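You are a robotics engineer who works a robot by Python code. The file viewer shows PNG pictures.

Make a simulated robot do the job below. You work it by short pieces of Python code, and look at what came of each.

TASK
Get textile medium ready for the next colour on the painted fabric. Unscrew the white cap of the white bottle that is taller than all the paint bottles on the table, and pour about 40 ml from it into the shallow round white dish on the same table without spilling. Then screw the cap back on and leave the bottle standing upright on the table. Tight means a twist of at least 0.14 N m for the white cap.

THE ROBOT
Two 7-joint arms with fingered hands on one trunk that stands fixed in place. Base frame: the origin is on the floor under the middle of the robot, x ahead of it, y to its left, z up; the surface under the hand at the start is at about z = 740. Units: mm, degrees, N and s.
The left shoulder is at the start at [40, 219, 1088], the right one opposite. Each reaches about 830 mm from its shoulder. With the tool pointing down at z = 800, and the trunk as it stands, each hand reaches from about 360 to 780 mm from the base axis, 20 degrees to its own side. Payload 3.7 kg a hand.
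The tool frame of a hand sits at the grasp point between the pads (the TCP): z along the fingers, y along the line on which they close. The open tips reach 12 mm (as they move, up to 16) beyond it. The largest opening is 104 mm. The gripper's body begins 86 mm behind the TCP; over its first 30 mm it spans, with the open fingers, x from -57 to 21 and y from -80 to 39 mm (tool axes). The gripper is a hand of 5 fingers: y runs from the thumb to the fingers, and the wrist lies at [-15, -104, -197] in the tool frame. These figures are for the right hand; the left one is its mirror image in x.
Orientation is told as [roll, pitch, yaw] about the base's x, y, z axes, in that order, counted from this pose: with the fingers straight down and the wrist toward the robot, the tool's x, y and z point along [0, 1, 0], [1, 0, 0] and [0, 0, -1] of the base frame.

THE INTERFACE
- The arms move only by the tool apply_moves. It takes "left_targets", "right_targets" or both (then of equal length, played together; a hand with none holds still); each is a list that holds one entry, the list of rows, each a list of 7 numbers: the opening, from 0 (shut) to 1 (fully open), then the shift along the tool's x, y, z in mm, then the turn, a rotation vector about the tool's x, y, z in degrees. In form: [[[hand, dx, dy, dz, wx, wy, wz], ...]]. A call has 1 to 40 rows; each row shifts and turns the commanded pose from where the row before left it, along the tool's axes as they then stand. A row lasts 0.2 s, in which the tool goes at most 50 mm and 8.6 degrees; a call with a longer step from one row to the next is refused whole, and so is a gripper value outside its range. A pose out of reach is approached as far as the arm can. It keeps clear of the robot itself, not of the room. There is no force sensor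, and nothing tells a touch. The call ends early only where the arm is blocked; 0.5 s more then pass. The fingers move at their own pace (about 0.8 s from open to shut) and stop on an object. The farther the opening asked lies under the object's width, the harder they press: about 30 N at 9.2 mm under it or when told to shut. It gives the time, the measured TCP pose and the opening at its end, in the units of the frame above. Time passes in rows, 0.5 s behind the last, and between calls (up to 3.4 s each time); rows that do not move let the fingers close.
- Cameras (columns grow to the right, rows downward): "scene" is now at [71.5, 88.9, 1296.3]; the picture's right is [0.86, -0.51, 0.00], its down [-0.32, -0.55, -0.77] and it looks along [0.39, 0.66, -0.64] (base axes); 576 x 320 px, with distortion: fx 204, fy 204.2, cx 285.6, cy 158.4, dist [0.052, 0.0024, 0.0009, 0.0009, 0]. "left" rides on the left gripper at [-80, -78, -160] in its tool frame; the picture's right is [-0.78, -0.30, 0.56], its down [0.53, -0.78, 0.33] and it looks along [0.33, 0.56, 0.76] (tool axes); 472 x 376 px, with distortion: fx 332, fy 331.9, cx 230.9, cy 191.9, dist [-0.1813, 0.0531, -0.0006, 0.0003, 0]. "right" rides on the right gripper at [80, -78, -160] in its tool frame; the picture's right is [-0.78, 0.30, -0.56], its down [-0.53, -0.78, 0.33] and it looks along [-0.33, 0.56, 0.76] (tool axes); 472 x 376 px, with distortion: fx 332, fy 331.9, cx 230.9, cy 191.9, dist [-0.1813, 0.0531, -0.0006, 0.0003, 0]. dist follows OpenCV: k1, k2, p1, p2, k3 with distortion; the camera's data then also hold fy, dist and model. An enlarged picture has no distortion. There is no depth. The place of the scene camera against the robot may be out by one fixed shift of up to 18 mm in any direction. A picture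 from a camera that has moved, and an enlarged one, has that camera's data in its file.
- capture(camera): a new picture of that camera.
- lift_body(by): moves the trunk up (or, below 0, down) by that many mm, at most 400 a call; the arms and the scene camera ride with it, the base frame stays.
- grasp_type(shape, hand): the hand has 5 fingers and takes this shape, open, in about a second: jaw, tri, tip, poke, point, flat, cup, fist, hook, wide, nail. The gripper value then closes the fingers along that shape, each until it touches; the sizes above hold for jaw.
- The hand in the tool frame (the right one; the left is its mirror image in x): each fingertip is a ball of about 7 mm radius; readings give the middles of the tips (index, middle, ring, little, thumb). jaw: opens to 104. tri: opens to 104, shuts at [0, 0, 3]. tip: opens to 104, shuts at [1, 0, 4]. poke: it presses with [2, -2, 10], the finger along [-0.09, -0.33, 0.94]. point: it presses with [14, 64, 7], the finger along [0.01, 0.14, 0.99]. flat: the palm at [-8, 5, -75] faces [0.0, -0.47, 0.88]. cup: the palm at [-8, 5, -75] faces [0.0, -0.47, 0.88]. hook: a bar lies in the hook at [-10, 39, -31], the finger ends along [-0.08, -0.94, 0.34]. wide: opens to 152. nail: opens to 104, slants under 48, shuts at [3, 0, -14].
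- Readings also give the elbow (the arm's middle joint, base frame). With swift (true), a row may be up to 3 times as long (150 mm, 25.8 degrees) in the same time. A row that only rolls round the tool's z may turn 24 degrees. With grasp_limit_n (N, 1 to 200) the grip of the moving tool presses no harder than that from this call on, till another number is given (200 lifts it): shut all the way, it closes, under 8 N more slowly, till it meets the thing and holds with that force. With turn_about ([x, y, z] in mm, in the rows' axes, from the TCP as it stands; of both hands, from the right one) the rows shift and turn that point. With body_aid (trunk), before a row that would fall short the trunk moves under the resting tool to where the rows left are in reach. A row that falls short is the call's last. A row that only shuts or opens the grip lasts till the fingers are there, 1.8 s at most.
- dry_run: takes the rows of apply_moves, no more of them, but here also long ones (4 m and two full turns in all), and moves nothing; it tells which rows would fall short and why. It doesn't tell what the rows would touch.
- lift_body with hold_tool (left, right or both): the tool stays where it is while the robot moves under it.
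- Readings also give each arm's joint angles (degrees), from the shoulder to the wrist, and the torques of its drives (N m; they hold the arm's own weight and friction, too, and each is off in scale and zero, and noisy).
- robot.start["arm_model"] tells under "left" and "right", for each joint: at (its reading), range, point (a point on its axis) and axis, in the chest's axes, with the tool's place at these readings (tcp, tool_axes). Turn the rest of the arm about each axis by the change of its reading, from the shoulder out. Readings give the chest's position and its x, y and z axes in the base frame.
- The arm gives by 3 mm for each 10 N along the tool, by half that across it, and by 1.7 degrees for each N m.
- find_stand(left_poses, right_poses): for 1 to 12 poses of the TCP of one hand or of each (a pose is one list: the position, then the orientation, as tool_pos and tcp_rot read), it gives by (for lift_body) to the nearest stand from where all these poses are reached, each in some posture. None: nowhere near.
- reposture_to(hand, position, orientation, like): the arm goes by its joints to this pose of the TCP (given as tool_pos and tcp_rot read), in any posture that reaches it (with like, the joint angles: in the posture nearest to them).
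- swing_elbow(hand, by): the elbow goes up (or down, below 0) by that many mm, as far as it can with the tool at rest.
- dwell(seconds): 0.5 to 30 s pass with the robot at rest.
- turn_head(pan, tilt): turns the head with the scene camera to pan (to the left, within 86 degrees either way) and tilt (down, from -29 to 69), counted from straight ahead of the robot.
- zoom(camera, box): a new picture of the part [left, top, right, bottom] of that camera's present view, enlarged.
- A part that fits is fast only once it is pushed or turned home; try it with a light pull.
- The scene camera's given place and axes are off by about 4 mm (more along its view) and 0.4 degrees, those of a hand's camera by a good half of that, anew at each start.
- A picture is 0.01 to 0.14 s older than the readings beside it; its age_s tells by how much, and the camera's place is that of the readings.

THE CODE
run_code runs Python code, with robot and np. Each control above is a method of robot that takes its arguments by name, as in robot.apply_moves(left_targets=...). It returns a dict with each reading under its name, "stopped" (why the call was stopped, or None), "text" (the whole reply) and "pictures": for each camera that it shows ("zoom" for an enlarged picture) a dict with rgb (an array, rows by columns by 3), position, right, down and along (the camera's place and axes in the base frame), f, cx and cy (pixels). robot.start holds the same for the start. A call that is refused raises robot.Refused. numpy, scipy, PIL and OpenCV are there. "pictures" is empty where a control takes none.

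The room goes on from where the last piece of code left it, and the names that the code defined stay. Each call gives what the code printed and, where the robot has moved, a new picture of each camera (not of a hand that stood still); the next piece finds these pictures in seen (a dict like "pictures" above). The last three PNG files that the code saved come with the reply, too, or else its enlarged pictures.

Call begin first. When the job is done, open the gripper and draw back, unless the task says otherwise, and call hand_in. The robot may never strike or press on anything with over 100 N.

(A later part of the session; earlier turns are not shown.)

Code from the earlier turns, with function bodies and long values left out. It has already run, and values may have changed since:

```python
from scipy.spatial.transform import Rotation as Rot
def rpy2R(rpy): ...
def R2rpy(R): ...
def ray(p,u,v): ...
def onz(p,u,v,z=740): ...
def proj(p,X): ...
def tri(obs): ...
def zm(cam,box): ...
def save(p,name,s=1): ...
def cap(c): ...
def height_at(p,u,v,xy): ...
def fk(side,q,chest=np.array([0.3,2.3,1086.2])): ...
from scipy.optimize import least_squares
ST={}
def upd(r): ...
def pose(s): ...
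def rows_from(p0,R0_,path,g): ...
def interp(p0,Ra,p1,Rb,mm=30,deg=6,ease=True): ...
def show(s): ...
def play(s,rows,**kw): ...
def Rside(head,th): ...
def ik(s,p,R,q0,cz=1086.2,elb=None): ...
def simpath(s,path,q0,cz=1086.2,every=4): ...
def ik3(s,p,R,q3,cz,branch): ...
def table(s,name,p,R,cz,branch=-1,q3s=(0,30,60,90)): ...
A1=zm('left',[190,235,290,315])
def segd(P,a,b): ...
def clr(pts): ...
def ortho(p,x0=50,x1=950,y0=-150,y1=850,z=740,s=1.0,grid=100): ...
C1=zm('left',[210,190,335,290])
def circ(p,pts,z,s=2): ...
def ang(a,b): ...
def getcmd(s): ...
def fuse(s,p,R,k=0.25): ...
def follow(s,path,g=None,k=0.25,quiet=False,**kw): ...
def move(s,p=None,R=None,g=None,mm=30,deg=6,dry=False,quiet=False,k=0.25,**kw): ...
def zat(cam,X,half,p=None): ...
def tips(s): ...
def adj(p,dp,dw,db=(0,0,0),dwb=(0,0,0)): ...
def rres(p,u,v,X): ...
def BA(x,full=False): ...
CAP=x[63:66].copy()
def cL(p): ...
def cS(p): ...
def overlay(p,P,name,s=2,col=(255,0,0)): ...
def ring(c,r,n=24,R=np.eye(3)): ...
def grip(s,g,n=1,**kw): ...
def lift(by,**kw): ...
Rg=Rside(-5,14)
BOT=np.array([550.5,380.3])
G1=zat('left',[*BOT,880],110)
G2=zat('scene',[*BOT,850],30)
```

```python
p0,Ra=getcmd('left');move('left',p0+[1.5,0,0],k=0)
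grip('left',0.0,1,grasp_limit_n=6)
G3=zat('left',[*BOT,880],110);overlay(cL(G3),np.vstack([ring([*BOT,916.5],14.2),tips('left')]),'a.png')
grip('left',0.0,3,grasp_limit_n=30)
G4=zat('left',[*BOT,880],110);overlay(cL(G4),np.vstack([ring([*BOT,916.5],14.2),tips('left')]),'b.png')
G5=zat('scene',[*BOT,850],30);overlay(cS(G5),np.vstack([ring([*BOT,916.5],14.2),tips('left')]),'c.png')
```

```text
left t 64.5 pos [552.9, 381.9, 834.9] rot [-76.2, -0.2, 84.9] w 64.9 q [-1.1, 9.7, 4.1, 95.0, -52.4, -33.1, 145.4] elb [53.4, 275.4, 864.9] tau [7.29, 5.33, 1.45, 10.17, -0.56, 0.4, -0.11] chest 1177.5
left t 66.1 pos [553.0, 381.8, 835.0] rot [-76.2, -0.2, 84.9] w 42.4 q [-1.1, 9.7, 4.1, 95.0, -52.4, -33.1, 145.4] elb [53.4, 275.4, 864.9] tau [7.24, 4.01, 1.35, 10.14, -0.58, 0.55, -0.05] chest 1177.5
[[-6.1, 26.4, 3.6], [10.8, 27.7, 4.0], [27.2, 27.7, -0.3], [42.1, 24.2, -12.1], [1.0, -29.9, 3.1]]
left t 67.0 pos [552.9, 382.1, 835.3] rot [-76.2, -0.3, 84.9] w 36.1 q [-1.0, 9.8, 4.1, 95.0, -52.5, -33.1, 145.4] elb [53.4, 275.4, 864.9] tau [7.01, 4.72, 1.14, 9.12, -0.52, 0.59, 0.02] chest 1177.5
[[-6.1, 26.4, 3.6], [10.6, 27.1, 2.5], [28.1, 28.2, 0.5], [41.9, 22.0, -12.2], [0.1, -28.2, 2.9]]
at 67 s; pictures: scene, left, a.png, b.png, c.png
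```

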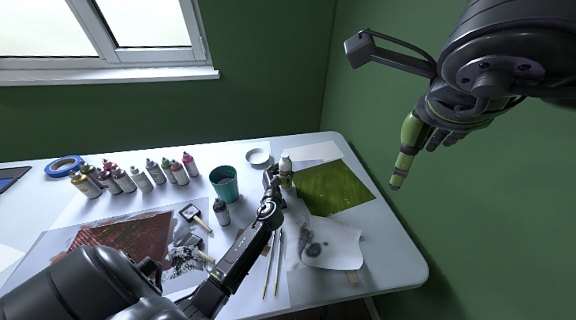

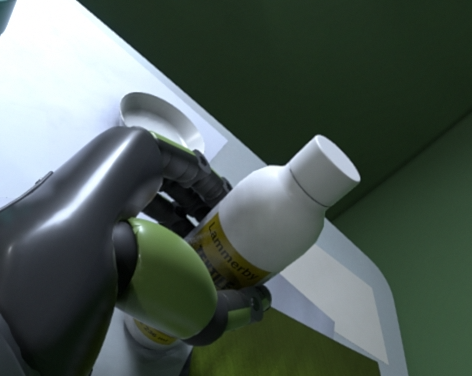

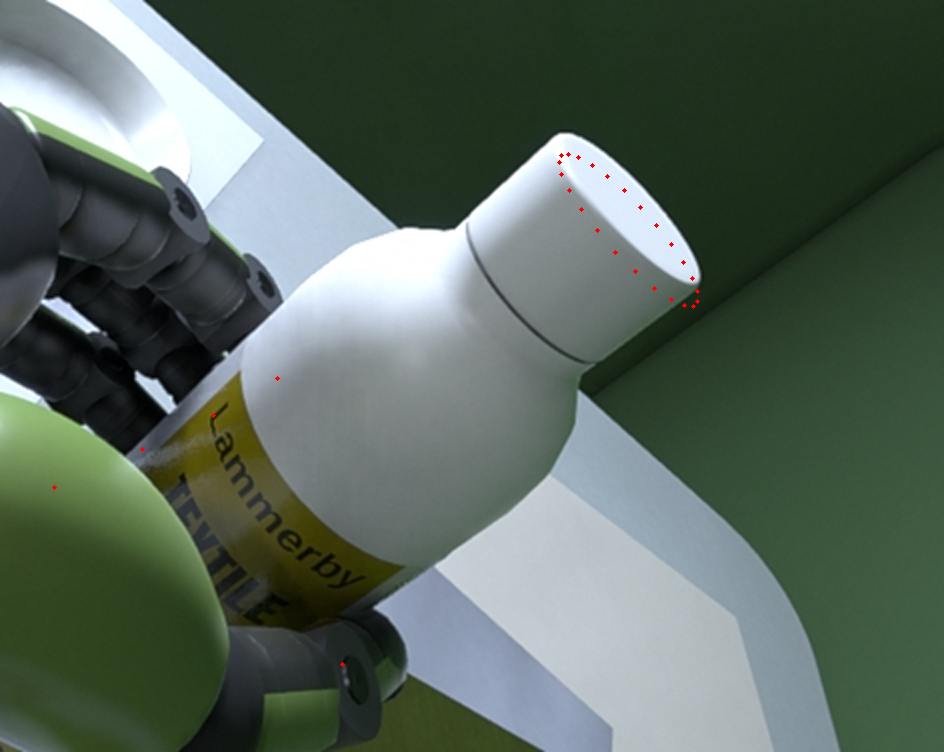

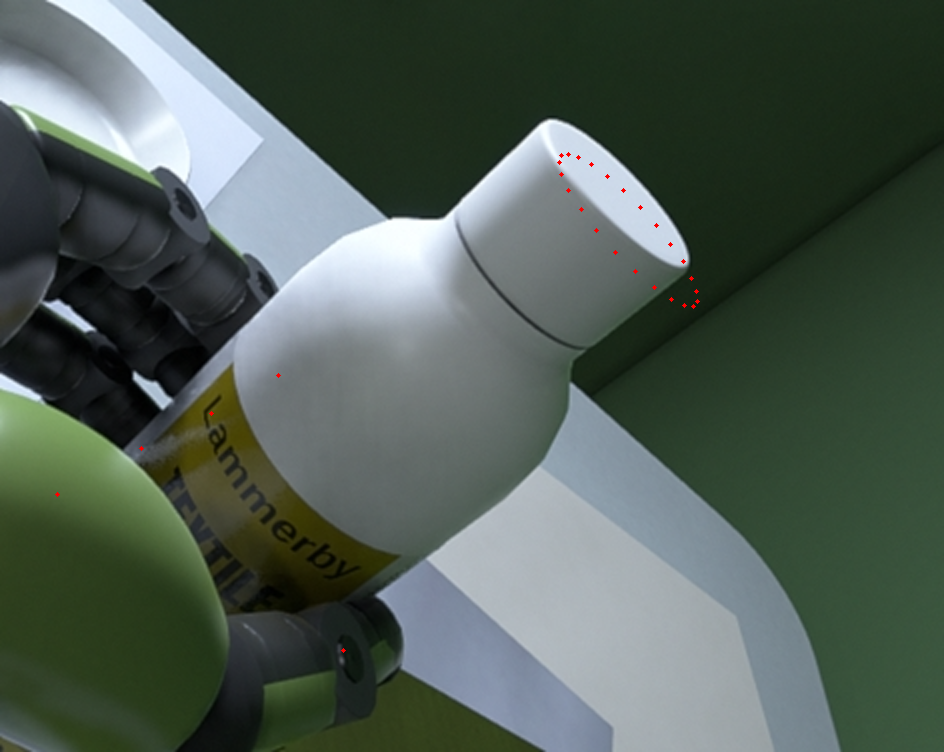

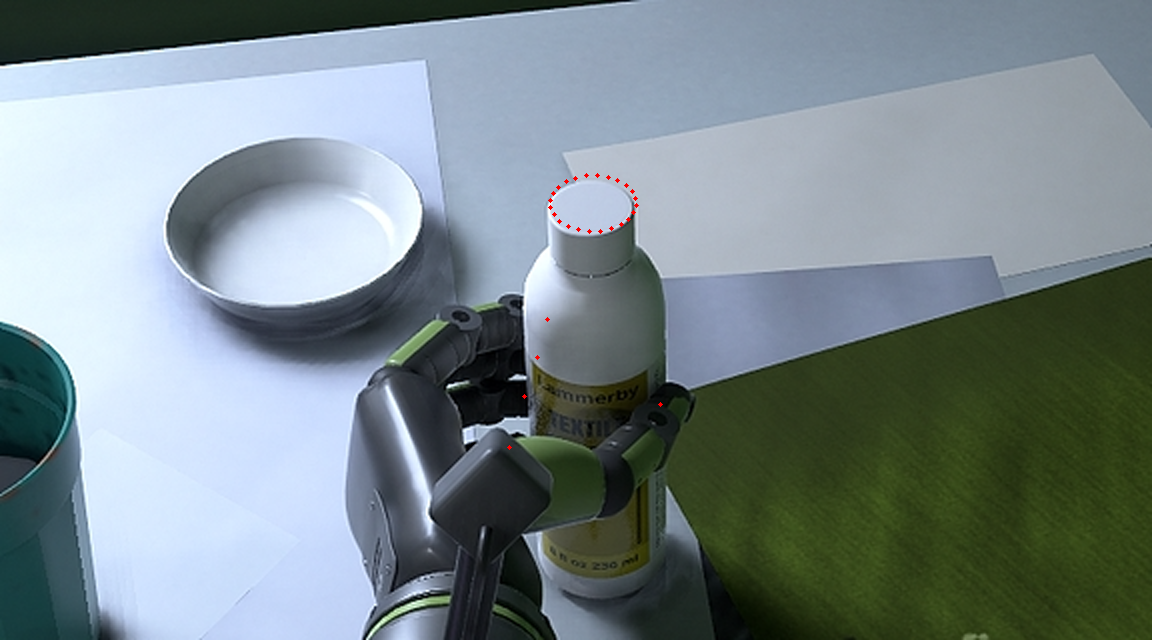

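```python
p0,Ra=getcmd('left');SIDE=(p0.copy(),Ra.copy())
move('left',p0+[0,0,70],mm=12)
G6=zat('left',[*BOT,950],110);save(G6,'a.png',2)
print(ST['left_fingertips'])
for P,h in (((480,150),-55),((500,120),-50),((470,90),-55)):
    table('left',f'hold {P} {h}',[*P,900],Rside(h,14),1177,q3s=(-15,0,15))
    for yaw in(-40,-20,30,60):
        table('right',f'cap {yaw}',[*P,976],rpy2R([0,0,yaw]),1177,branch=1,q3s=(-80,))
```

```text
left t 69.1 pos [552.1, 382.2, 906.1] rot [-76.3, -0.2, 84.9] w 35.9 q [0.3, 15.3, 1.6, 107.0, -38.2, -45.0, 133.7] elb [63.3, 302.2, 870.7] tau [7.75, 5.44, 2.49, 11.12, -0.88, 0.95, -0.07] chest 1177.0
[[-4.9, 26.5, 3.7], [11.9, 27.1, 2.4], [28.1, 26.4, 0.1], [41.9, 22.0, -12.2], [0.1, -28.2, 2.9]]
hold (480, 150) -55 cz 1177
   [ -9.  29. -15. 119.   3. -23. 104.] e 0 elb [ 17. 370. 899.] wr [283. 250. 933.]
   [-11.   9.   0. 119.  34. -31.  57.] e 0 elb [ -3. 269. 867.] wr [283. 250. 933.]
   [ -9. -13.  15. 119.  45. -46.  28.] e 0 elb [ 12. 156. 868.] wr [283. 250. 933.]
cap -40 cz 1177
   [  82.  -23.  -80.   59. -138.  114.  -69.] e 0 elb [ 322.  -78. 1140.] wr [ 390.  206. 1173.]
cap -20 cz 1177
   [  80.  -15.  -80.   72. -140.  107.  -83.] e 0 elb [ 337. -116. 1131.] wr [ 377.  172. 1173.]
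cap 30 cz 1177
   [  81.    0.  -80.   87. -130.   78. -124.] e 0 elb [ 353. -202. 1129.] wr [ 397.   85. 1173.]
cap 60 cz 1177
   [  82.    5.  -80.   83. -111.   63. -161.] e 0 elb [ 354. -226. 1135.] wr [ 441.   52. 1173.]
hold (500, 120) -50 cz 1177
   [ -6.  16. -15. 117.  -4. -28. 100.] e 0 elb [ 25. 301. 871.] wr [295. 202. 933.]
   [ -9.  -5.   0. 117.  22. -32.  55.] e 0 elb [ 10. 192. 863.] wr [295. 202. 933.]
   [ -6. -23.  15. 116.  37. -43.  25.] e 6 elb [ 28. 101. 884.] wr [297. 209. 932.]
cap -40 cz 1177
   [  82.  -17.  -80.   63. -138.  113.  -71.] e 0 elb [ 334. -106. 1139.] wr [ 410.  176. 1173.]
cap -20 cz 1177
   [  81.  -10.  -80.   75. -139.  105.  -84.] e 0 elb [ 345. -144. 1132.] wr [ 397.  142. 1173.]
cap 30 cz 1177
   [  81.    5.  -80.   88. -128.   76. -127.] e 0 elb [ 354. -229. 1131.] wr [ 417.   55. 1173.]
cap 60 cz 1177
   [  82.    9.  -80.   82. -107.   62. -166.] e 0 elb [ 353. -249. 1137.] wr [ 461.   22. 1173.]
hold (470, 90) -55 cz 1177
   [-10.  13. -15. 120.   4. -28.  88.] e 0 elb [  2. 285. 869.] wr [273. 190. 933.]
   [-13.  -9.   0. 120.  30. -35.  43.] e 0 elb [-13. 169. 869.] wr [273. 190. 933.]
   [ -9. -23.  15. 119.  44. -49.  19.] e 19 elb [ 11. 101. 885.] wr [279. 212. 928.]
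cap -40 cz 1177
   [  80.  -10.  -80.   78. -135.  119.  -65.] e 0 elb [ 344. -142. 1129.] wr [ 380.  146. 1173.]
cap -20 cz 1177
   [  80.   -4.  -80.   88. -138.  111.  -80.] e 0 elb [ 350. -177. 1124.] wr [ 367.  112. 1173.]
cap 30 cz 1177
   [  80.   11.  -80.  100. -129.   79. -123.] e 0 elb [ 350. -263. 1127.] wr [ 387.   25. 1173.]
cap 60 cz 1177
   [  81.   16.  -80.   94. -109.   63. -161.] e 0 elb [ 347. -286. 1134.] wr [ 431.   -8. 1173.]
at 69 s; pictures: scene, left, a.png
```

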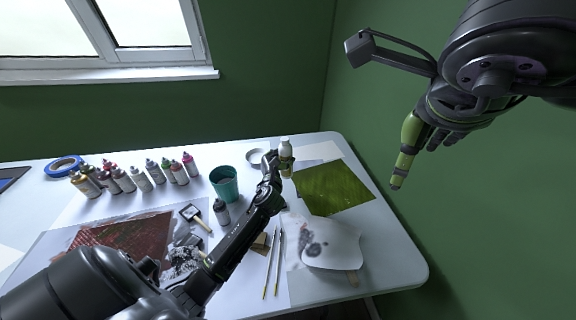

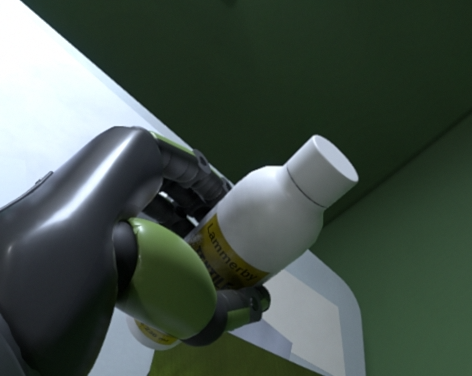

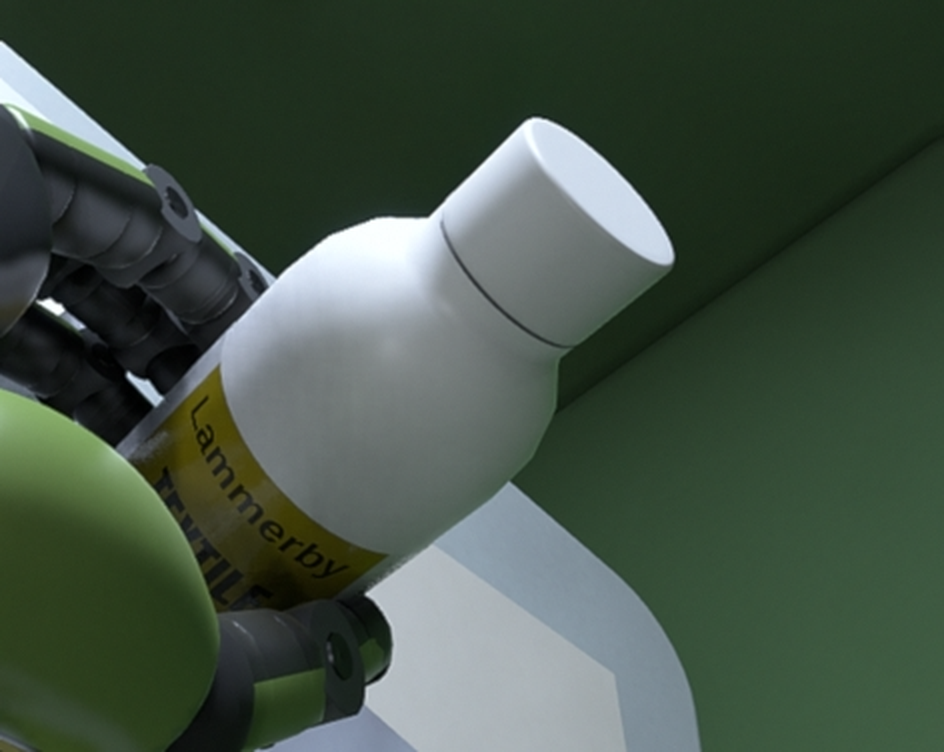

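```python
HOLD=np.array([485,140,900.]);Rh=Rside(-52,14)
t=move('left',HOLD,Rh,dry=True)
if t.startswith('every'): move('left',HOLD,Rh,mm=20,deg=4)
r=upd(robot.grasp_type(shape='tri',hand='right'));show('right')
upd(robot.turn_head(pan=17,tilt=45))
```

```text
every row is in reach
left fingertips at the last pose, as now bent (base frame): [[509.0, 152.0, 904.0], [507.0, 157.0, 887.0], [503.0, 162.0, 873.0], [489.0, 171.0, 862.0], [465.0, 121.0, 899.0]]
left t 72.4 pos [484.8, 140.1, 900.3] rot [-76.3, 0.2, 37.8] w 35.6 q [-5.9, 31.9, -22.0, 119.1, -15.7, -27.1, 124.8] elb [31.2, 379.9, 905.1] tau [6.82, 5.44, 4.39, 10.1, -0.38, 1.36, -0.01] chest 1177.6
right t 73.3 pos [423.5, 54.7, 1153.2] rot [-0.1, 0.1, 0.0] w 102.1 q [111.7, 9.1, -79.2, 101.8, -103.3, 101.0, -90.0] elb [333.0, -250.5, 1300.6] tau [11.8, 2.24, 4.78, -2.7, -0.56, -0.03, -0.01] chest 1177.6
at 75 s; pictures: scene, left
```

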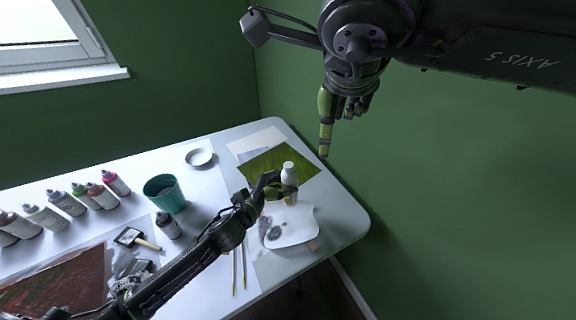

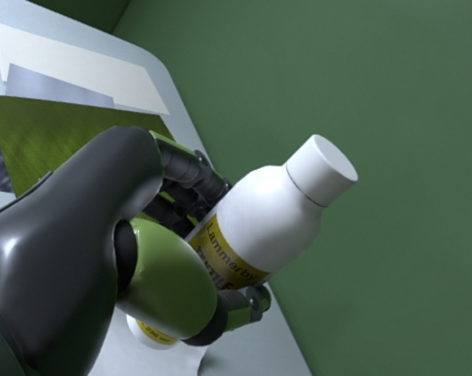

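```python
C0=np.array([484,143,981.])
t=move('right',[484,143,1035],rpy2R([0,0,-20]),dry=True)
if t.startswith('every'): move('right',[484,143,1035],rpy2R([0,0,-20]),g=0.6,mm=20,k=0.5)
upd(robot.dwell(seconds=0.5));show('left');show('right')
H1=zat('right',C0-[0,0,60],75);save(H1,'a.png',2)
H2=zat('left',C0-[0,0,50],130);save(H2,'b.png',2)
H3=zat('scene',C0-[0,0,50],45);save(H3,'c.png',2)
```

```text
every row is in reach
right fingertips at the last pose, as now bent (base frame): [[540.0, 130.0, 1033.0], [535.0, 113.0, 1032.0], [467.0, 121.0, 1091.0], [463.0, 111.0, 1097.0], [426.0, 162.0, 1034.0]]
right t 77.6 pos [483.3, 141.8, 1035.5] rot [-0.2, 0.0, -19.9] w 62.3 q [103.1, -12.9, -94.2, 73.8, -111.4, 96.7, -75.6] elb [333.9, -128.1, 1246.6] tau [12.98, 3.55, 4.49, -1.28, -0.5, 0.22, -0.03] chest 1177.8
left t 78.1 pos [484.8, 140.2, 900.3] rot [-76.3, 0.2, 37.8] w 34.8 q [-5.8, 31.7, -22.1, 119.3, -15.8, -27.3, 124.7] elb [32.1, 382.3, 906.7] tau [6.45, 4.97, 4.29, 10.36, -0.44, 1.29, -0.03] chest 1177.8
right t 78.1 pos [483.3, 141.9, 1035.5] rot [-0.2, 0.0, -19.9] w 62.3 q [103.1, -12.9, -94.2, 73.7, -111.4, 96.8, -75.7] elb [333.9, -128.1, 1246.6] tau [12.94, 2.83, 4.59, -1.25, -0.52, 0.25, 0.02] chest 1177.8
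at 78 s; pictures: scene, right, a.png, b.png, c.png
```

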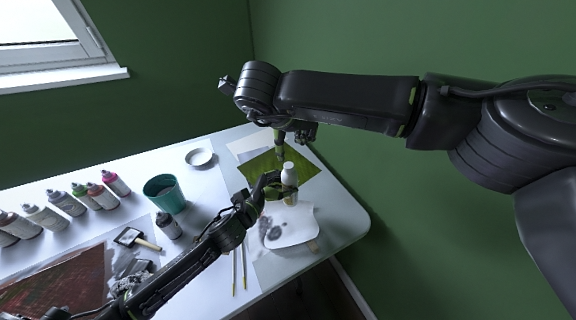

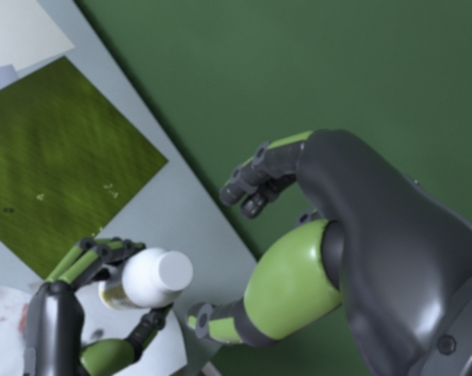

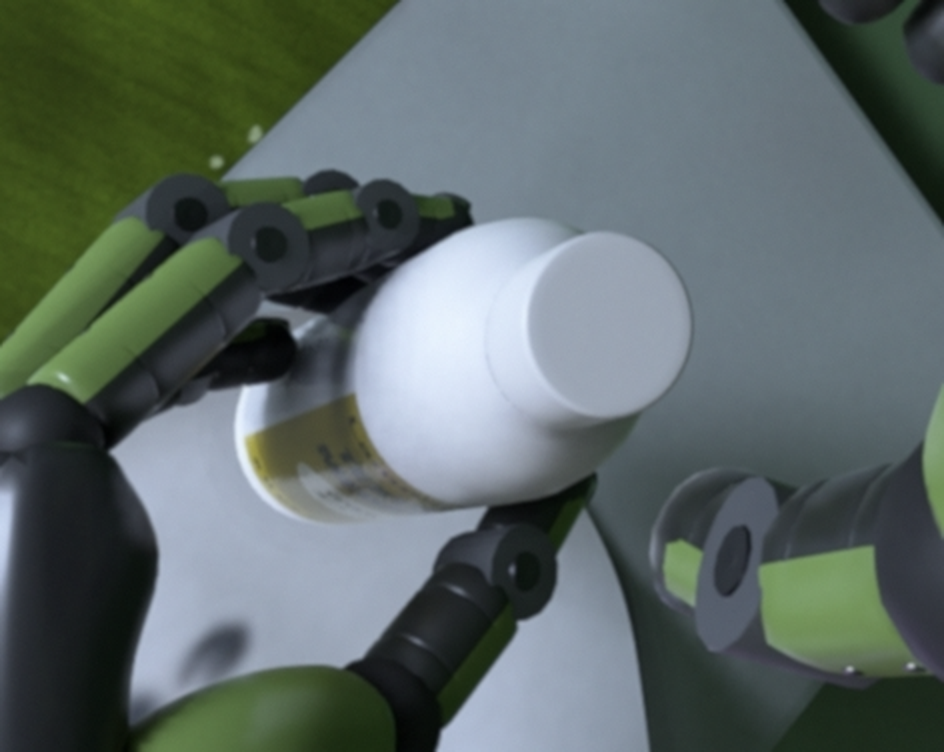

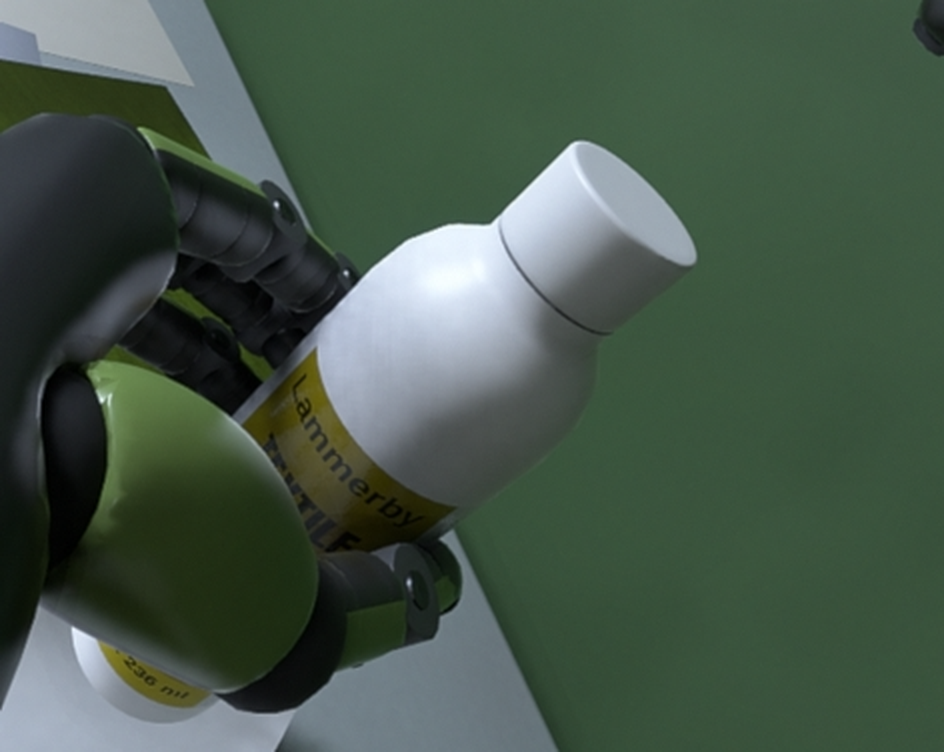

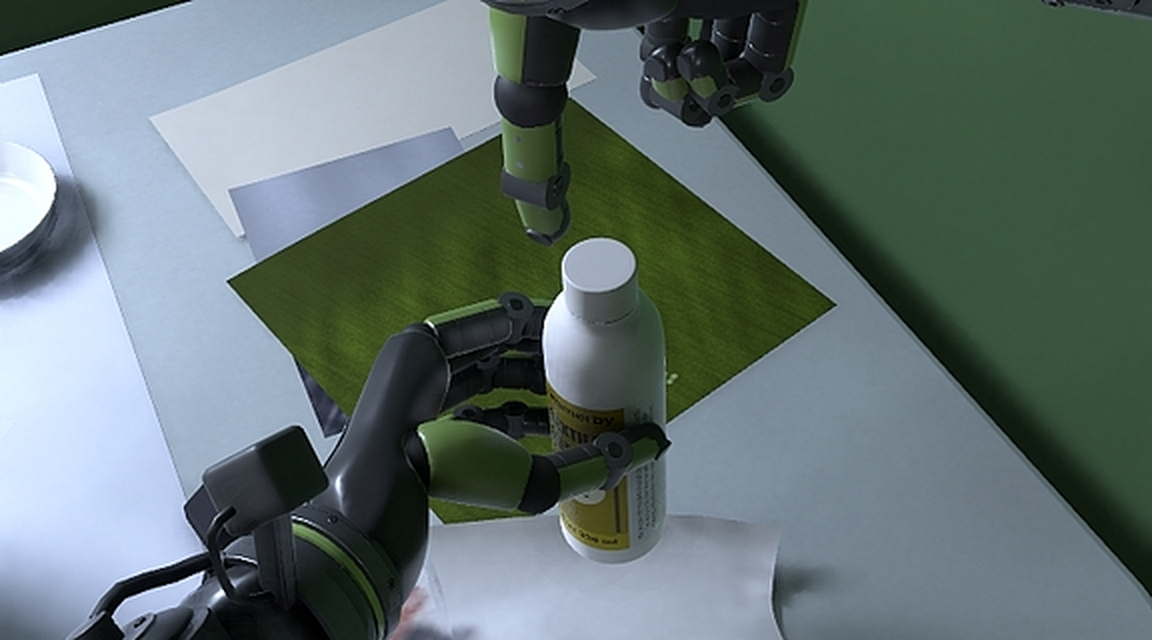

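```python
def basis(a):
    a=a/np.linalg.norm(a);u=np.cross([0,1,0.],a) if abs(a[1])<0.9 else np.cross([1,0,0.],a);u/=np.linalg.norm(u);return np.stack([u,np.cross(a,u),a],1)
def circres(p,pts,c,B,r,s=2):
    uv=proj(p,ring(c,r,180,B));P=np.array(pts,float)/s-0.25;out=[]
    sc=np.linalg.norm(c-p['position'])/p['f']
    for q in P:
        i=np.argmin(((uv-q)**2).sum(1));t=uv[(i+1)%180]-uv[i-1];t/=np.linalg.norm(t);d=q-uv[i];out.append((t[0]*d[1]-t[1]*d[0])*sc)
    return np.array(out)
up=dict(top=[(94,285),(120,205),(205,160),(262,188),(280,250),(248,335),(170,383),(115,352)],cb=[(340,235),(355,290),(335,355),(270,408)],l1=[(564,369),(545,440),(500,502),(430,545)],l2=[(818,500),(803,570),(765,615)])
upA=dict(top=[(369,200),(461,142),(553,194),(461,247)],cb=[(380,310),(420,335),(465,343),(520,330),(550,303)],l1=[(345,550),(400,581),(470,592),(520,586),(562,572)])
h1=dict(top=[(528,330),(548,262),(604,232),(665,256),(692,320),(668,388),(606,418),(550,392)],l1=[(354,394),(372,445),(410,487),(445,508)],l2=[(246,437),(258,472),(290,505)])
h2=dict(top=[(583,141),(574,160),(590,200),(630,240),(680,265),(696,255),(680,212),(630,162)],cb=[(500,222),(515,262),(555,305),(608,334)],l1=[(318,348),(330,395),(370,455),(420,494),(455,507)],l2=[(99,642),(120,677),(160,702),(200,706)])
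h3=dict(top=[(562,266),(599,237),(636,264),(600,293)],cb=[(570,310),(602,323),(632,310)],l1=[(548,385),(580,405),(623,409)],l2=[(563,529),(590,546),(629,549)])
def botres(p,d,c,a,g):
    B=basis(a);a=B[:,2];M=dict(top=(0,g[0]-0.2),cb=(g[2],g[0]),l1=(g[3],g[1]),l2=(g[4],g[1]))
    return np.concatenate([circres(p,d[k],c-a*M[k][0],B,M[k][1]) for k in d])
def f(x):
    c=x[:3];a=np.array([x[3],x[4],1]);g=x[5:10];o=x[10:25].reshape(5,3)
    e=[botres(adj(H1,o[0],[0,0,0]),h1,c,a,g)/0.4,botres(adj(cL(H2),o[1],[0,0,0]),h2,c,a,g)/0.3,botres(adj(cS(H3),o[2],[0,0,0]),h3,c,a,g)/0.6,
       botres(adj(cL(C1),o[3],[0,0,0]),up,CAP,np.array([0,0,1.]),g)/0.4,botres(adj(cL(A1),o[4],[0,0,0]),upA,CAP,np.array([0,0,1.]),g)/0.4,o.ravel()/2.0]
    return np.concatenate(e)
s_=least_squares(f,np.r_[C0,0,0,14.2,24,18,65,165,np.zeros(15)]);x=s_.x
print(s_.cost*2,len(s_.fun));print('c',x[:3],'tilt deg',np.degrees(x[3:5]),'geo',x[5:10]);print(x[10:].reshape(5,3))
GEO=x[5:10].copy();CT=x[:3].copy();AX=np.array([x[3],x[4],1]);AX/=np.linalg.norm(AX)
def model(c,a,g=None):
    g=GEO if g is None else g;B=basis(a);a=B[:,2]
    return np.vstack([ring(c,g[0]-.2,24,B),ring(c-a*g[2],g[0],24,B),ring(c-a*g[3],g[1],36,B),ring(c-a*g[4],g[1],36,B)])
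overlay(H1,np.vstack([model(CT,AX),tips('right')]),'a.png');overlay(cL(H2),np.vstack([model(CT,AX),tips('right')]),'b.png');overlay(cS(H3),np.vstack([model(CT,AX),tips('right'),tips('left')]),'c.png')
```

```text
86.80675790330771 97
c [479.54 144.7  979.06] tilt deg [-1.59  2.86] geo [ 14.43  25.96  17.31  56.79 159.75]
[[ 2.94 -0.06 -2.09]
 [ 1.16  2.7   2.55]
 [-4.31  0.04  1.48]
 [-0.78  2.16 -2.05]
 [-0.53 -0.99  0.84]]
at 78 s; pictures: a.png, b.png, c.png
```

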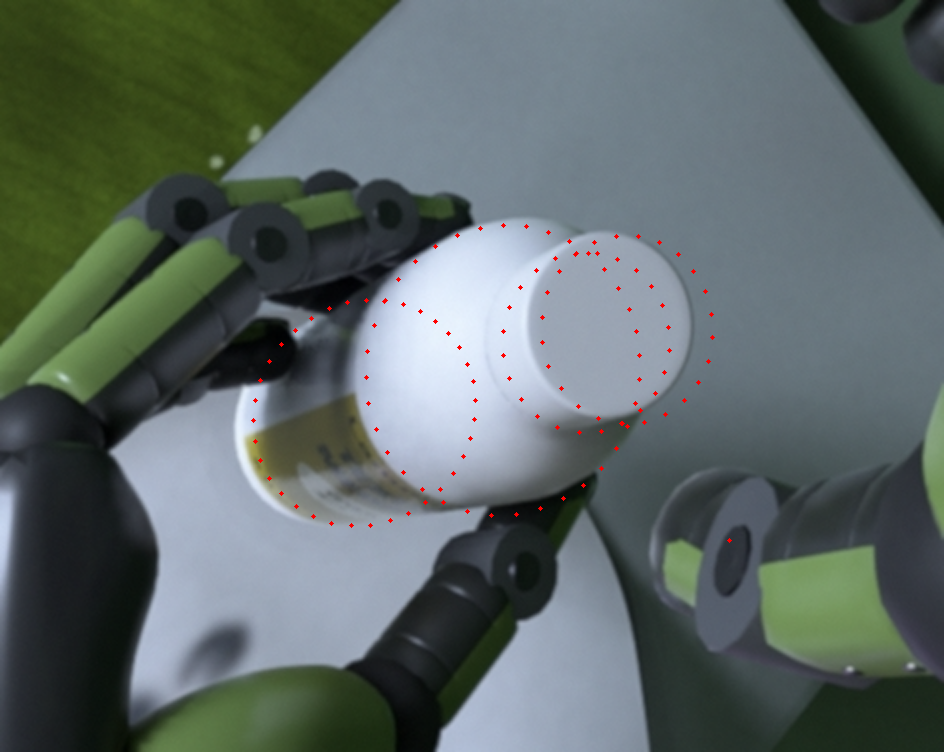

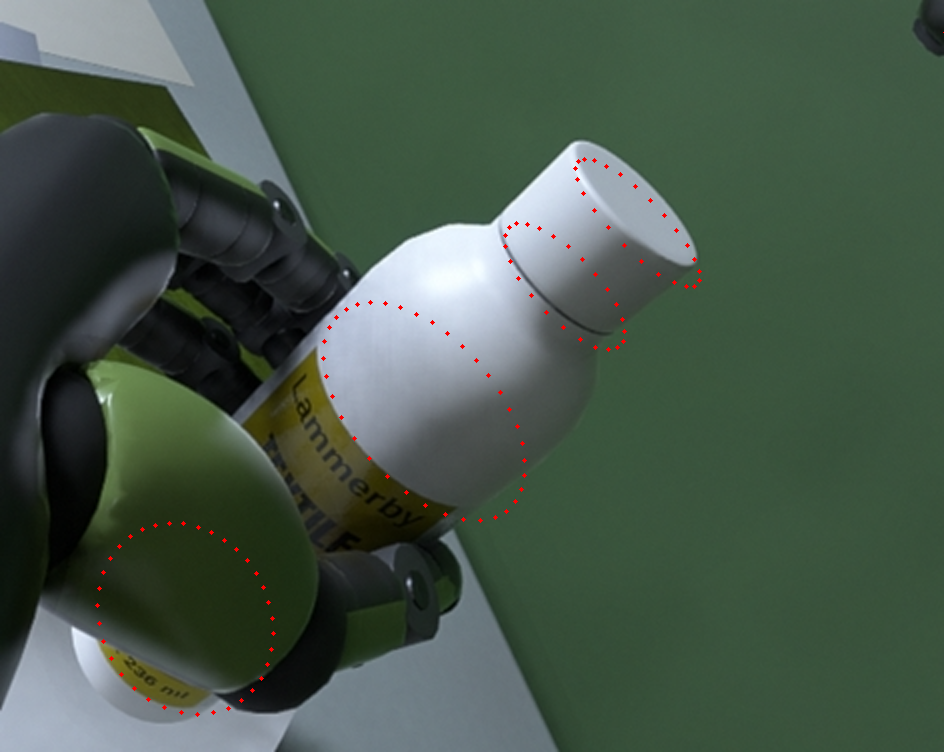

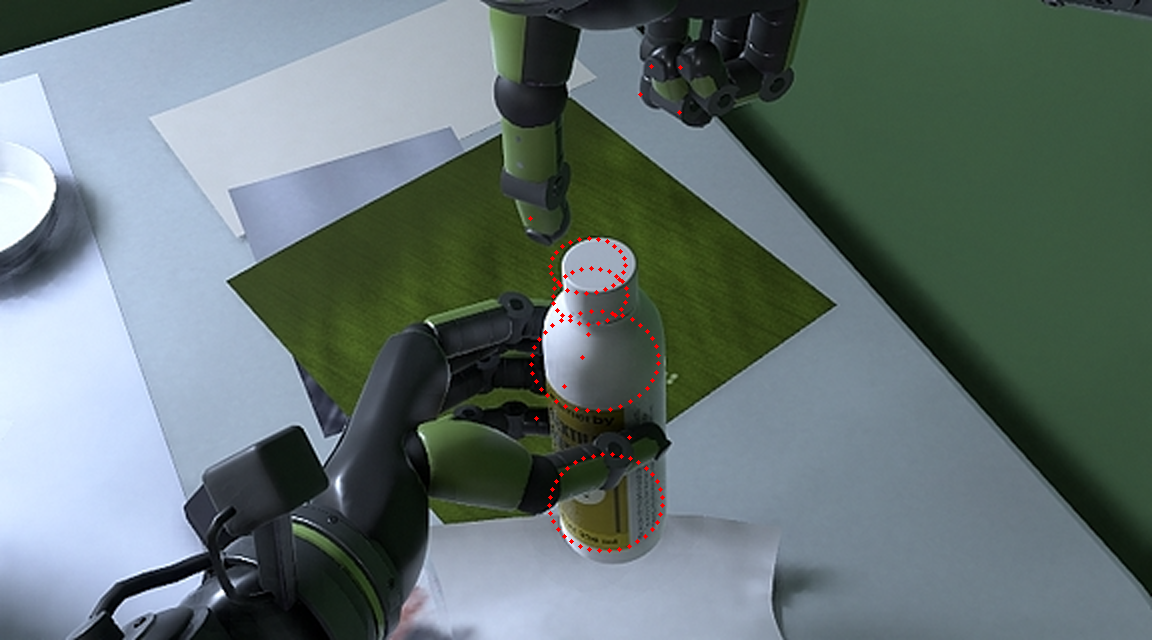

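```python
def align(a,b):
    v=np.cross(a,b);s=np.linalg.norm(v);return Rot.from_rotvec(v/s*np.arctan2(s,a@b)).as_matrix() if s>1e-9 else np.eye(3)
p0,Ra=getcmd('left');Q=align(AX,np.array([0,0,1.]))
move('left',CT+Q@(p0-CT),Q@Ra,deg=1.5,k=0.1)
move('right',[CT[0],CT[1],1005],rpy2R([0,0,55]),mm=15,k=0.3)
I1=zat('right',CT-[0,0,50],80);overlay(I1,model(CT,np.array([0,0,1.])),'a.png');P1=pose('right')
move('right',[CT[0],CT[1],1005],rpy2R([0,0,-22]),k=0.3)
I2=zat('right',CT-[0,0,50],80);overlay(I2,model(CT,np.array([0,0,1.])),'b.png');P2=pose('right')
I3=zat('left',CT-[0,0,30],140);overlay(cL(I3),np.vstack([model(CT,np.array([0,0,1.])),tips('right')]),'c.png')
```

```text
left t 79.4 pos [482.8, 143.7, 899.7] rot [-73.1, -0.7, 37.9] w 34.8 q [-4.7, 34.2, -23.2, 120.9, -14.1, -31.2, 123.0] elb [37.9, 391.6, 907.2] tau [6.74, 5.58, 4.47, 10.48, -0.5, 1.12, 0.01] chest 1177.8
right t 82.7 pos [478.7, 144.5, 1006.2] rot [-0.2, -0.2, 54.8] w 62.3 q [95.1, 6.8, -91.7, 86.6, -103.1, 56.0, -149.4] elb [355.2, -237.4, 1207.4] tau [13.23, 1.59, 5.86, -0.67, -0.21, -1.09, 0.02] chest 1177.8
right t 86.1 pos [478.3, 144.8, 1006.5] rot [0.3, 0.0, -22.2] w 62.3 q [97.5, -13.7, -93.2, 74.2, -116.9, 99.1, -72.3] elb [338.5, -123.9, 1215.7] tau [12.37, 1.46, 4.7, -1.03, -0.48, 0.39, 0.03] chest 1175.9
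at 86 s; pictures: scene, right, left, a.png, b.png, c.png
```

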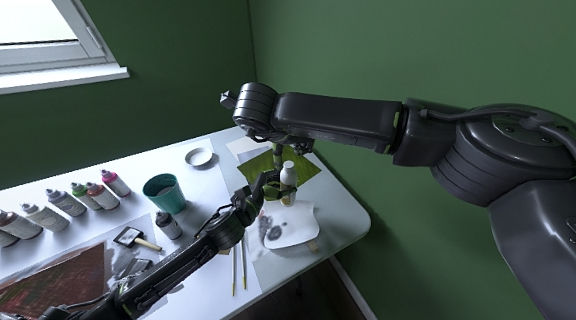

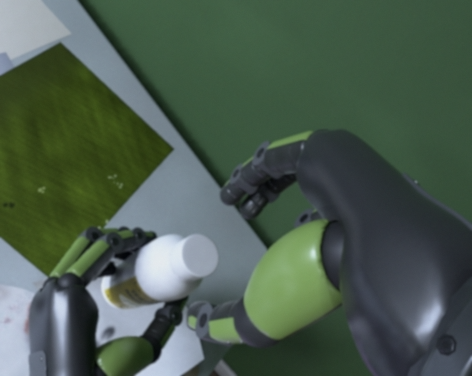

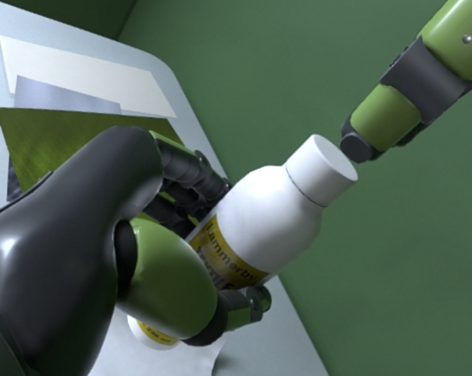

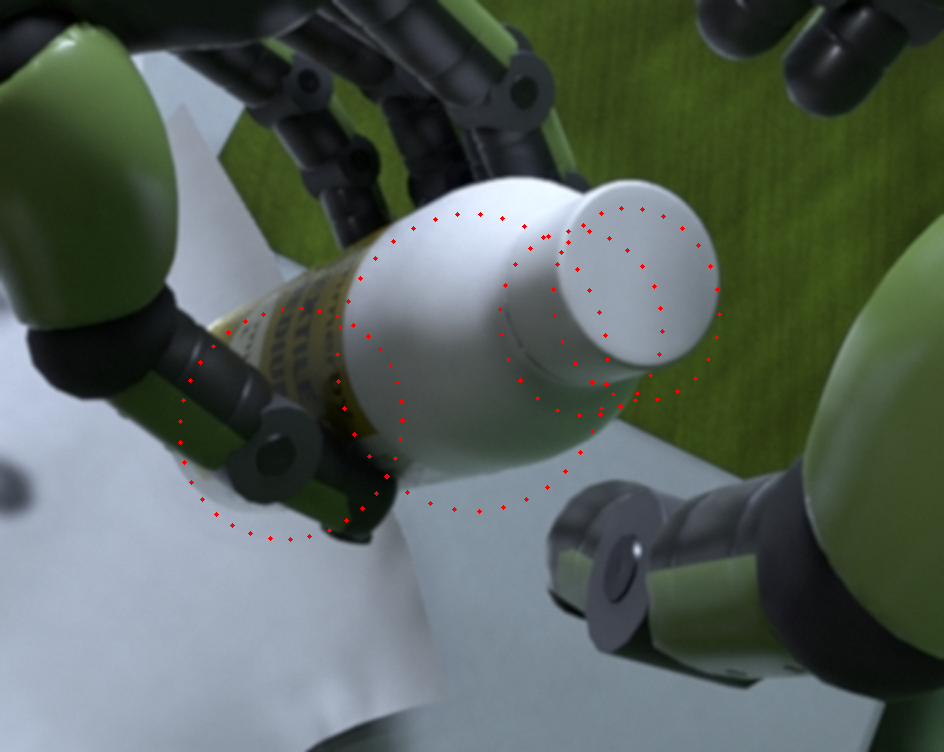

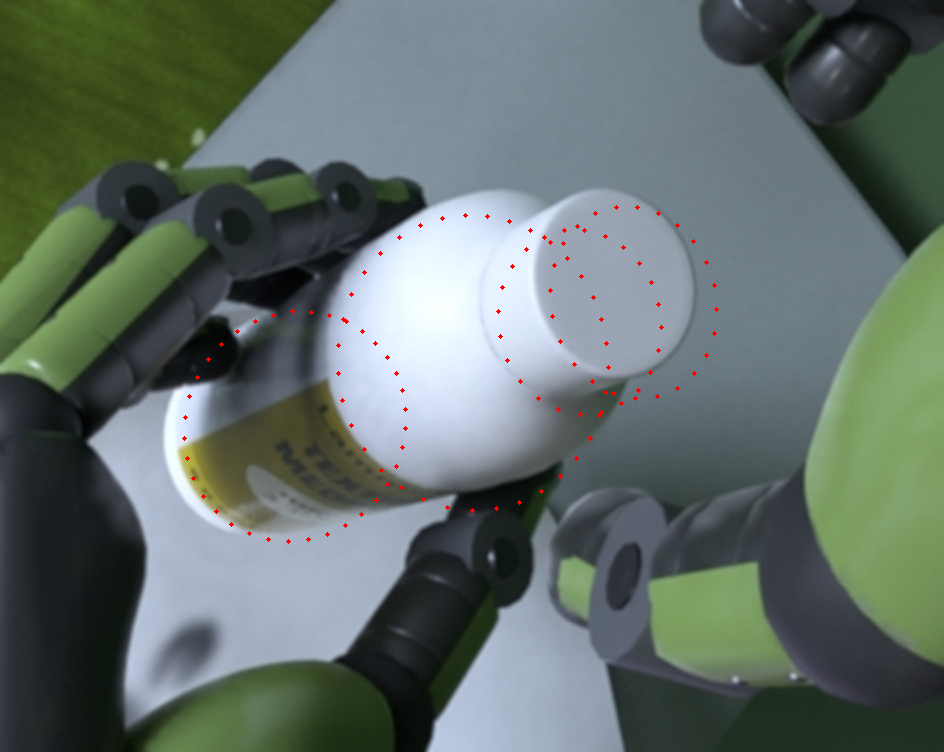

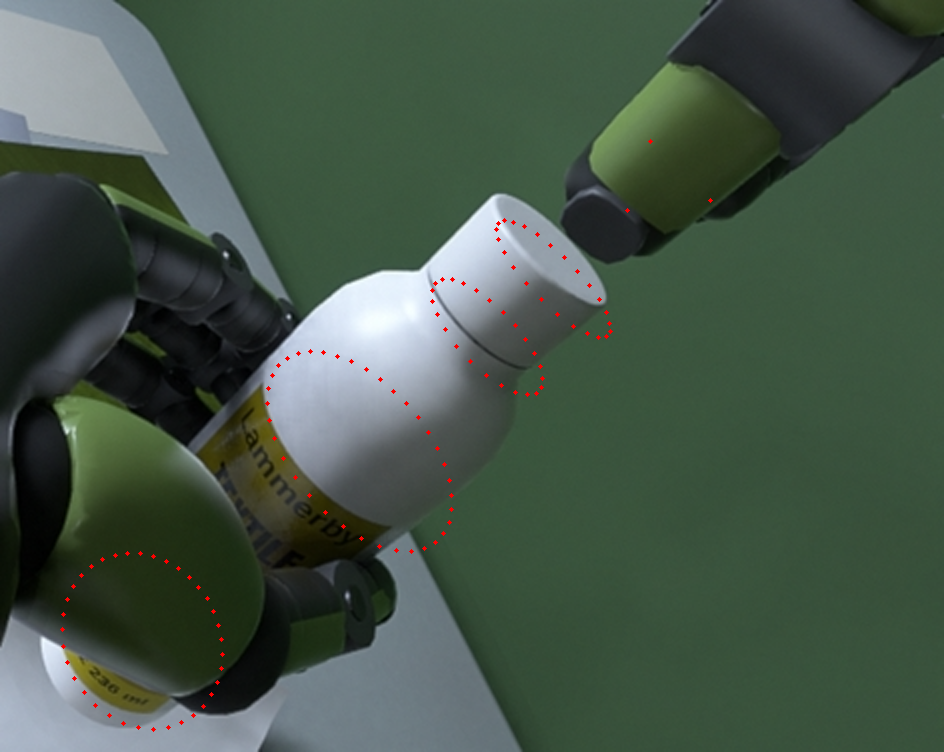

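```python
i1=dict(top=[(557,255),(578,200),(630,180),(692,207),(719,280),(698,342),(645,367),(583,335)],cb=[(505,290),(520,345),(560,380)],l1=[(385,230),(350,280),(345,350),(372,432)])
i2=dict(top=[(534,262),(556,207),(605,188),(668,215),(695,290),(672,352),(620,377),(560,342)],cb=[(481,295),(495,350)],l1=[(328,380),(345,430),(385,472),(420,490)],l2=[(180,448),(198,490),(232,525)])
i3=dict(top=[(500,194),(493,210),(510,247),(550,285),(595,305),(606,297),(590,260),(545,215)],cb=[(428,272),(442,307),(480,346),(527,367)],l1=[(263,388),(275,435),(312,485),(355,517),(390,528)],l2=[(64,650),(83,683),(120,706),(160,708)])
def f(x):
    c=x[:3];a=np.array([x[3],x[4],1]);g=x[5:10];mR=x[10:16];mLL=x[16:22];o=x[22:37].reshape(5,3)
    R_=lambda p,i:adj(p,mR[:3],mR[3:],o[i]);L_=lambda p,i:adj(p,mLL[:3],mLL[3:],o[i])
    e=[botres(R_(I1,0),i1,c,a,g)/0.4,botres(R_(I2,1),i2,c,a,g)/0.4,botres(L_(I3,2),i3,c,a,g)/0.3,
       botres(L_(C1,3),up,CAP,np.array([0,0,1.]),g)/0.4,botres(L_(A1,4),upA,CAP,np.array([0,0,1.]),g)/0.4,o[:3].ravel()/0.8,o[3:].ravel()/2,mR[:3]/2,mR[3:]/0.25,mLL[:3]/2,mLL[3:]/0.25,[(g[0]-14.2)/0.15]]
    return np.concatenate(e)
s_=least_squares(f,np.r_[CT,0,0,GEO,np.zeros(27)]);x=s_.x
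print(s_.cost*2,len(s_.fun));print('c',x[:3],'tilt deg',np.degrees(x[3:5]),'geo',x[5:10]);print('mR',x[10:16],'mL',x[16:22]);print(x[22:].reshape(5,3))
print(np.sqrt(np.diag(np.linalg.inv(s_.jac.T@s_.jac)))[:5])
print(getcmd('right')[0],P1[0],P2[0])
```

```text
74.99053883422319 114
c [480.8  148.39 981.14] tilt deg [0.43 0.29] geo [ 14.24  25.14  17.36  57.67 159.59]
mR [ 1.21  1.27 -1.    0.23 -0.08  0.28] mL [ 0.26 -0.28  2.23 -0.16 -0.13 -0.25]
[[ 0.41  0.05  0.07]
 [-0.39  0.27  0.09]
 [-0.02 -0.32 -0.16]
 [-0.95  0.43 -0.13]
 [ 1.05  2.31  2.26]]
[0.78 0.79 1.26 0.   0.  ]
[ 479.17  144.73 1005.45] [ 478.7  144.5 1006.2] [ 478.3  144.8 1006.5]
at 86 s; pictures: none, as the robot has not moved
```

```python
GEO=x[5:10].copy();CT=np.array([480.7,148.2,981.1]);mR=x[10:16].copy();mL=x[16:22].copy();AX=np.array([0.005,0.004,1.])
def cR(p): return adj(p,mR[:3],mR[3:])
LH=getcmd('left')
def Y(y): return rpy2R([0,0,y])
move('right',[CT[0],CT[1],1003],Y(-22),k=0)
move('right',[CT[0],CT[1],975],Y(-22),mm=10,k=0.1)
grip('right',0.36)
J0=zat('left',CT-[0,0,30],95);overlay(cL(J0),np.vstack([model(CT,AX),tips('right')]),'a.png')
grip('right',0.0,1,grasp_limit_n=6)
grip('right',0.0,3,grasp_limit_n=30);show('left')
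J1=zat('left',CT-[0,0,30],95);overlay(cL(J1),np.vstack([model(CT,AX),tips('right')]),'b.png')
J2=zat('right',CT,60);overlay(cR(J2),np.vstack([model(CT,AX),tips('right')]),'c.png')
```

```text
right t 86.6 pos [479.0, 147.5, 1002.7] rot [0.3, 0.0, -22.1] w 62.3 q [97.3, -14.4, -93.4, 73.0, -117.0, 98.7, -72.7] elb [340.0, -119.7, 1216.1] tau [12.57, 3.04, 4.52, -0.36, -0.58, 0.21, 0.05] chest 1175.9
right t 88.1 pos [480.4, 146.3, 976.3] rot [0.3, 0.0, -22.1] w 62.3 q [94.7, -14.5, -95.9, 73.2, -118.6, 96.7, -71.0] elb [341.2, -119.7, 1201.2] tau [12.65, 1.84, 4.33, -0.91, -0.58, 0.14, -0.03] chest 1175.9
right t 89.4 pos [480.8, 146.3, 976.1] rot [0.3, 0.0, -22.1] w 36.3 q [94.7, -14.5, -96.0, 73.1, -118.6, 96.7, -71.1] elb [339.9, -121.7, 1200.3] tau [13.1, 1.63, 4.68, -0.67, -0.51, 0.31, 0.01] chest 1175.9
[[8.7, 25.5, 4.2], [-8.5, 27.0, 3.7], [-25.4, -7.4, -56.3], [-36.5, -7.6, -62.1], [0.2, -28.5, 3.1]]
right t 90.5 pos [480.9, 146.2, 976.1] rot [0.3, 0.0, -22.1] w 22.5 q [94.7, -14.5, -96.0, 73.1, -118.6, 96.7, -71.0] elb [339.9, -121.7, 1200.3] tau [12.72, 1.34, 4.61, -0.22, -0.52, 0.35, 0.02] chest 1175.9
[[8.1, 16.5, 4.1], [-8.2, 18.2, 4.0], [-25.4, -7.4, -56.3], [-36.0, -7.9, -62.2], [-0.4, -20.6, 3.0]]
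right t 91.6 pos [480.8, 146.2, 976.0] rot [0.3, 0.0, -22.1] w 17.3 q [94.7, -14.5, -96.0, 73.1, -118.6, 96.7, -71.0] elb [339.9, -121.7, 1200.3] tau [12.98, 0.85, 4.42, -0.93, -0.51, 0.44, 0.02] chest 1175.9
[[11.5, 14.6, 3.8], [-8.8, 17.3, 4.4], [-24.6, -5.8, -64.0], [-36.3, -4.8, -70.7], [0.3, -17.4, 2.9]]
left t 91.6 pos [483.1, 143.4, 899.3] rot [-73.0, -0.8, 37.9] w 34.9 q [-4.2, 34.8, -24.0, 121.0, -14.9, -31.5, 124.4] elb [42.9, 394.0, 910.7] tau [6.26, 5.12, 5.13, 10.35, -0.62, 1.04, 0.02] chest 1175.9
at 92 s; pictures: scene, right, a.png, b.png, c.png
```

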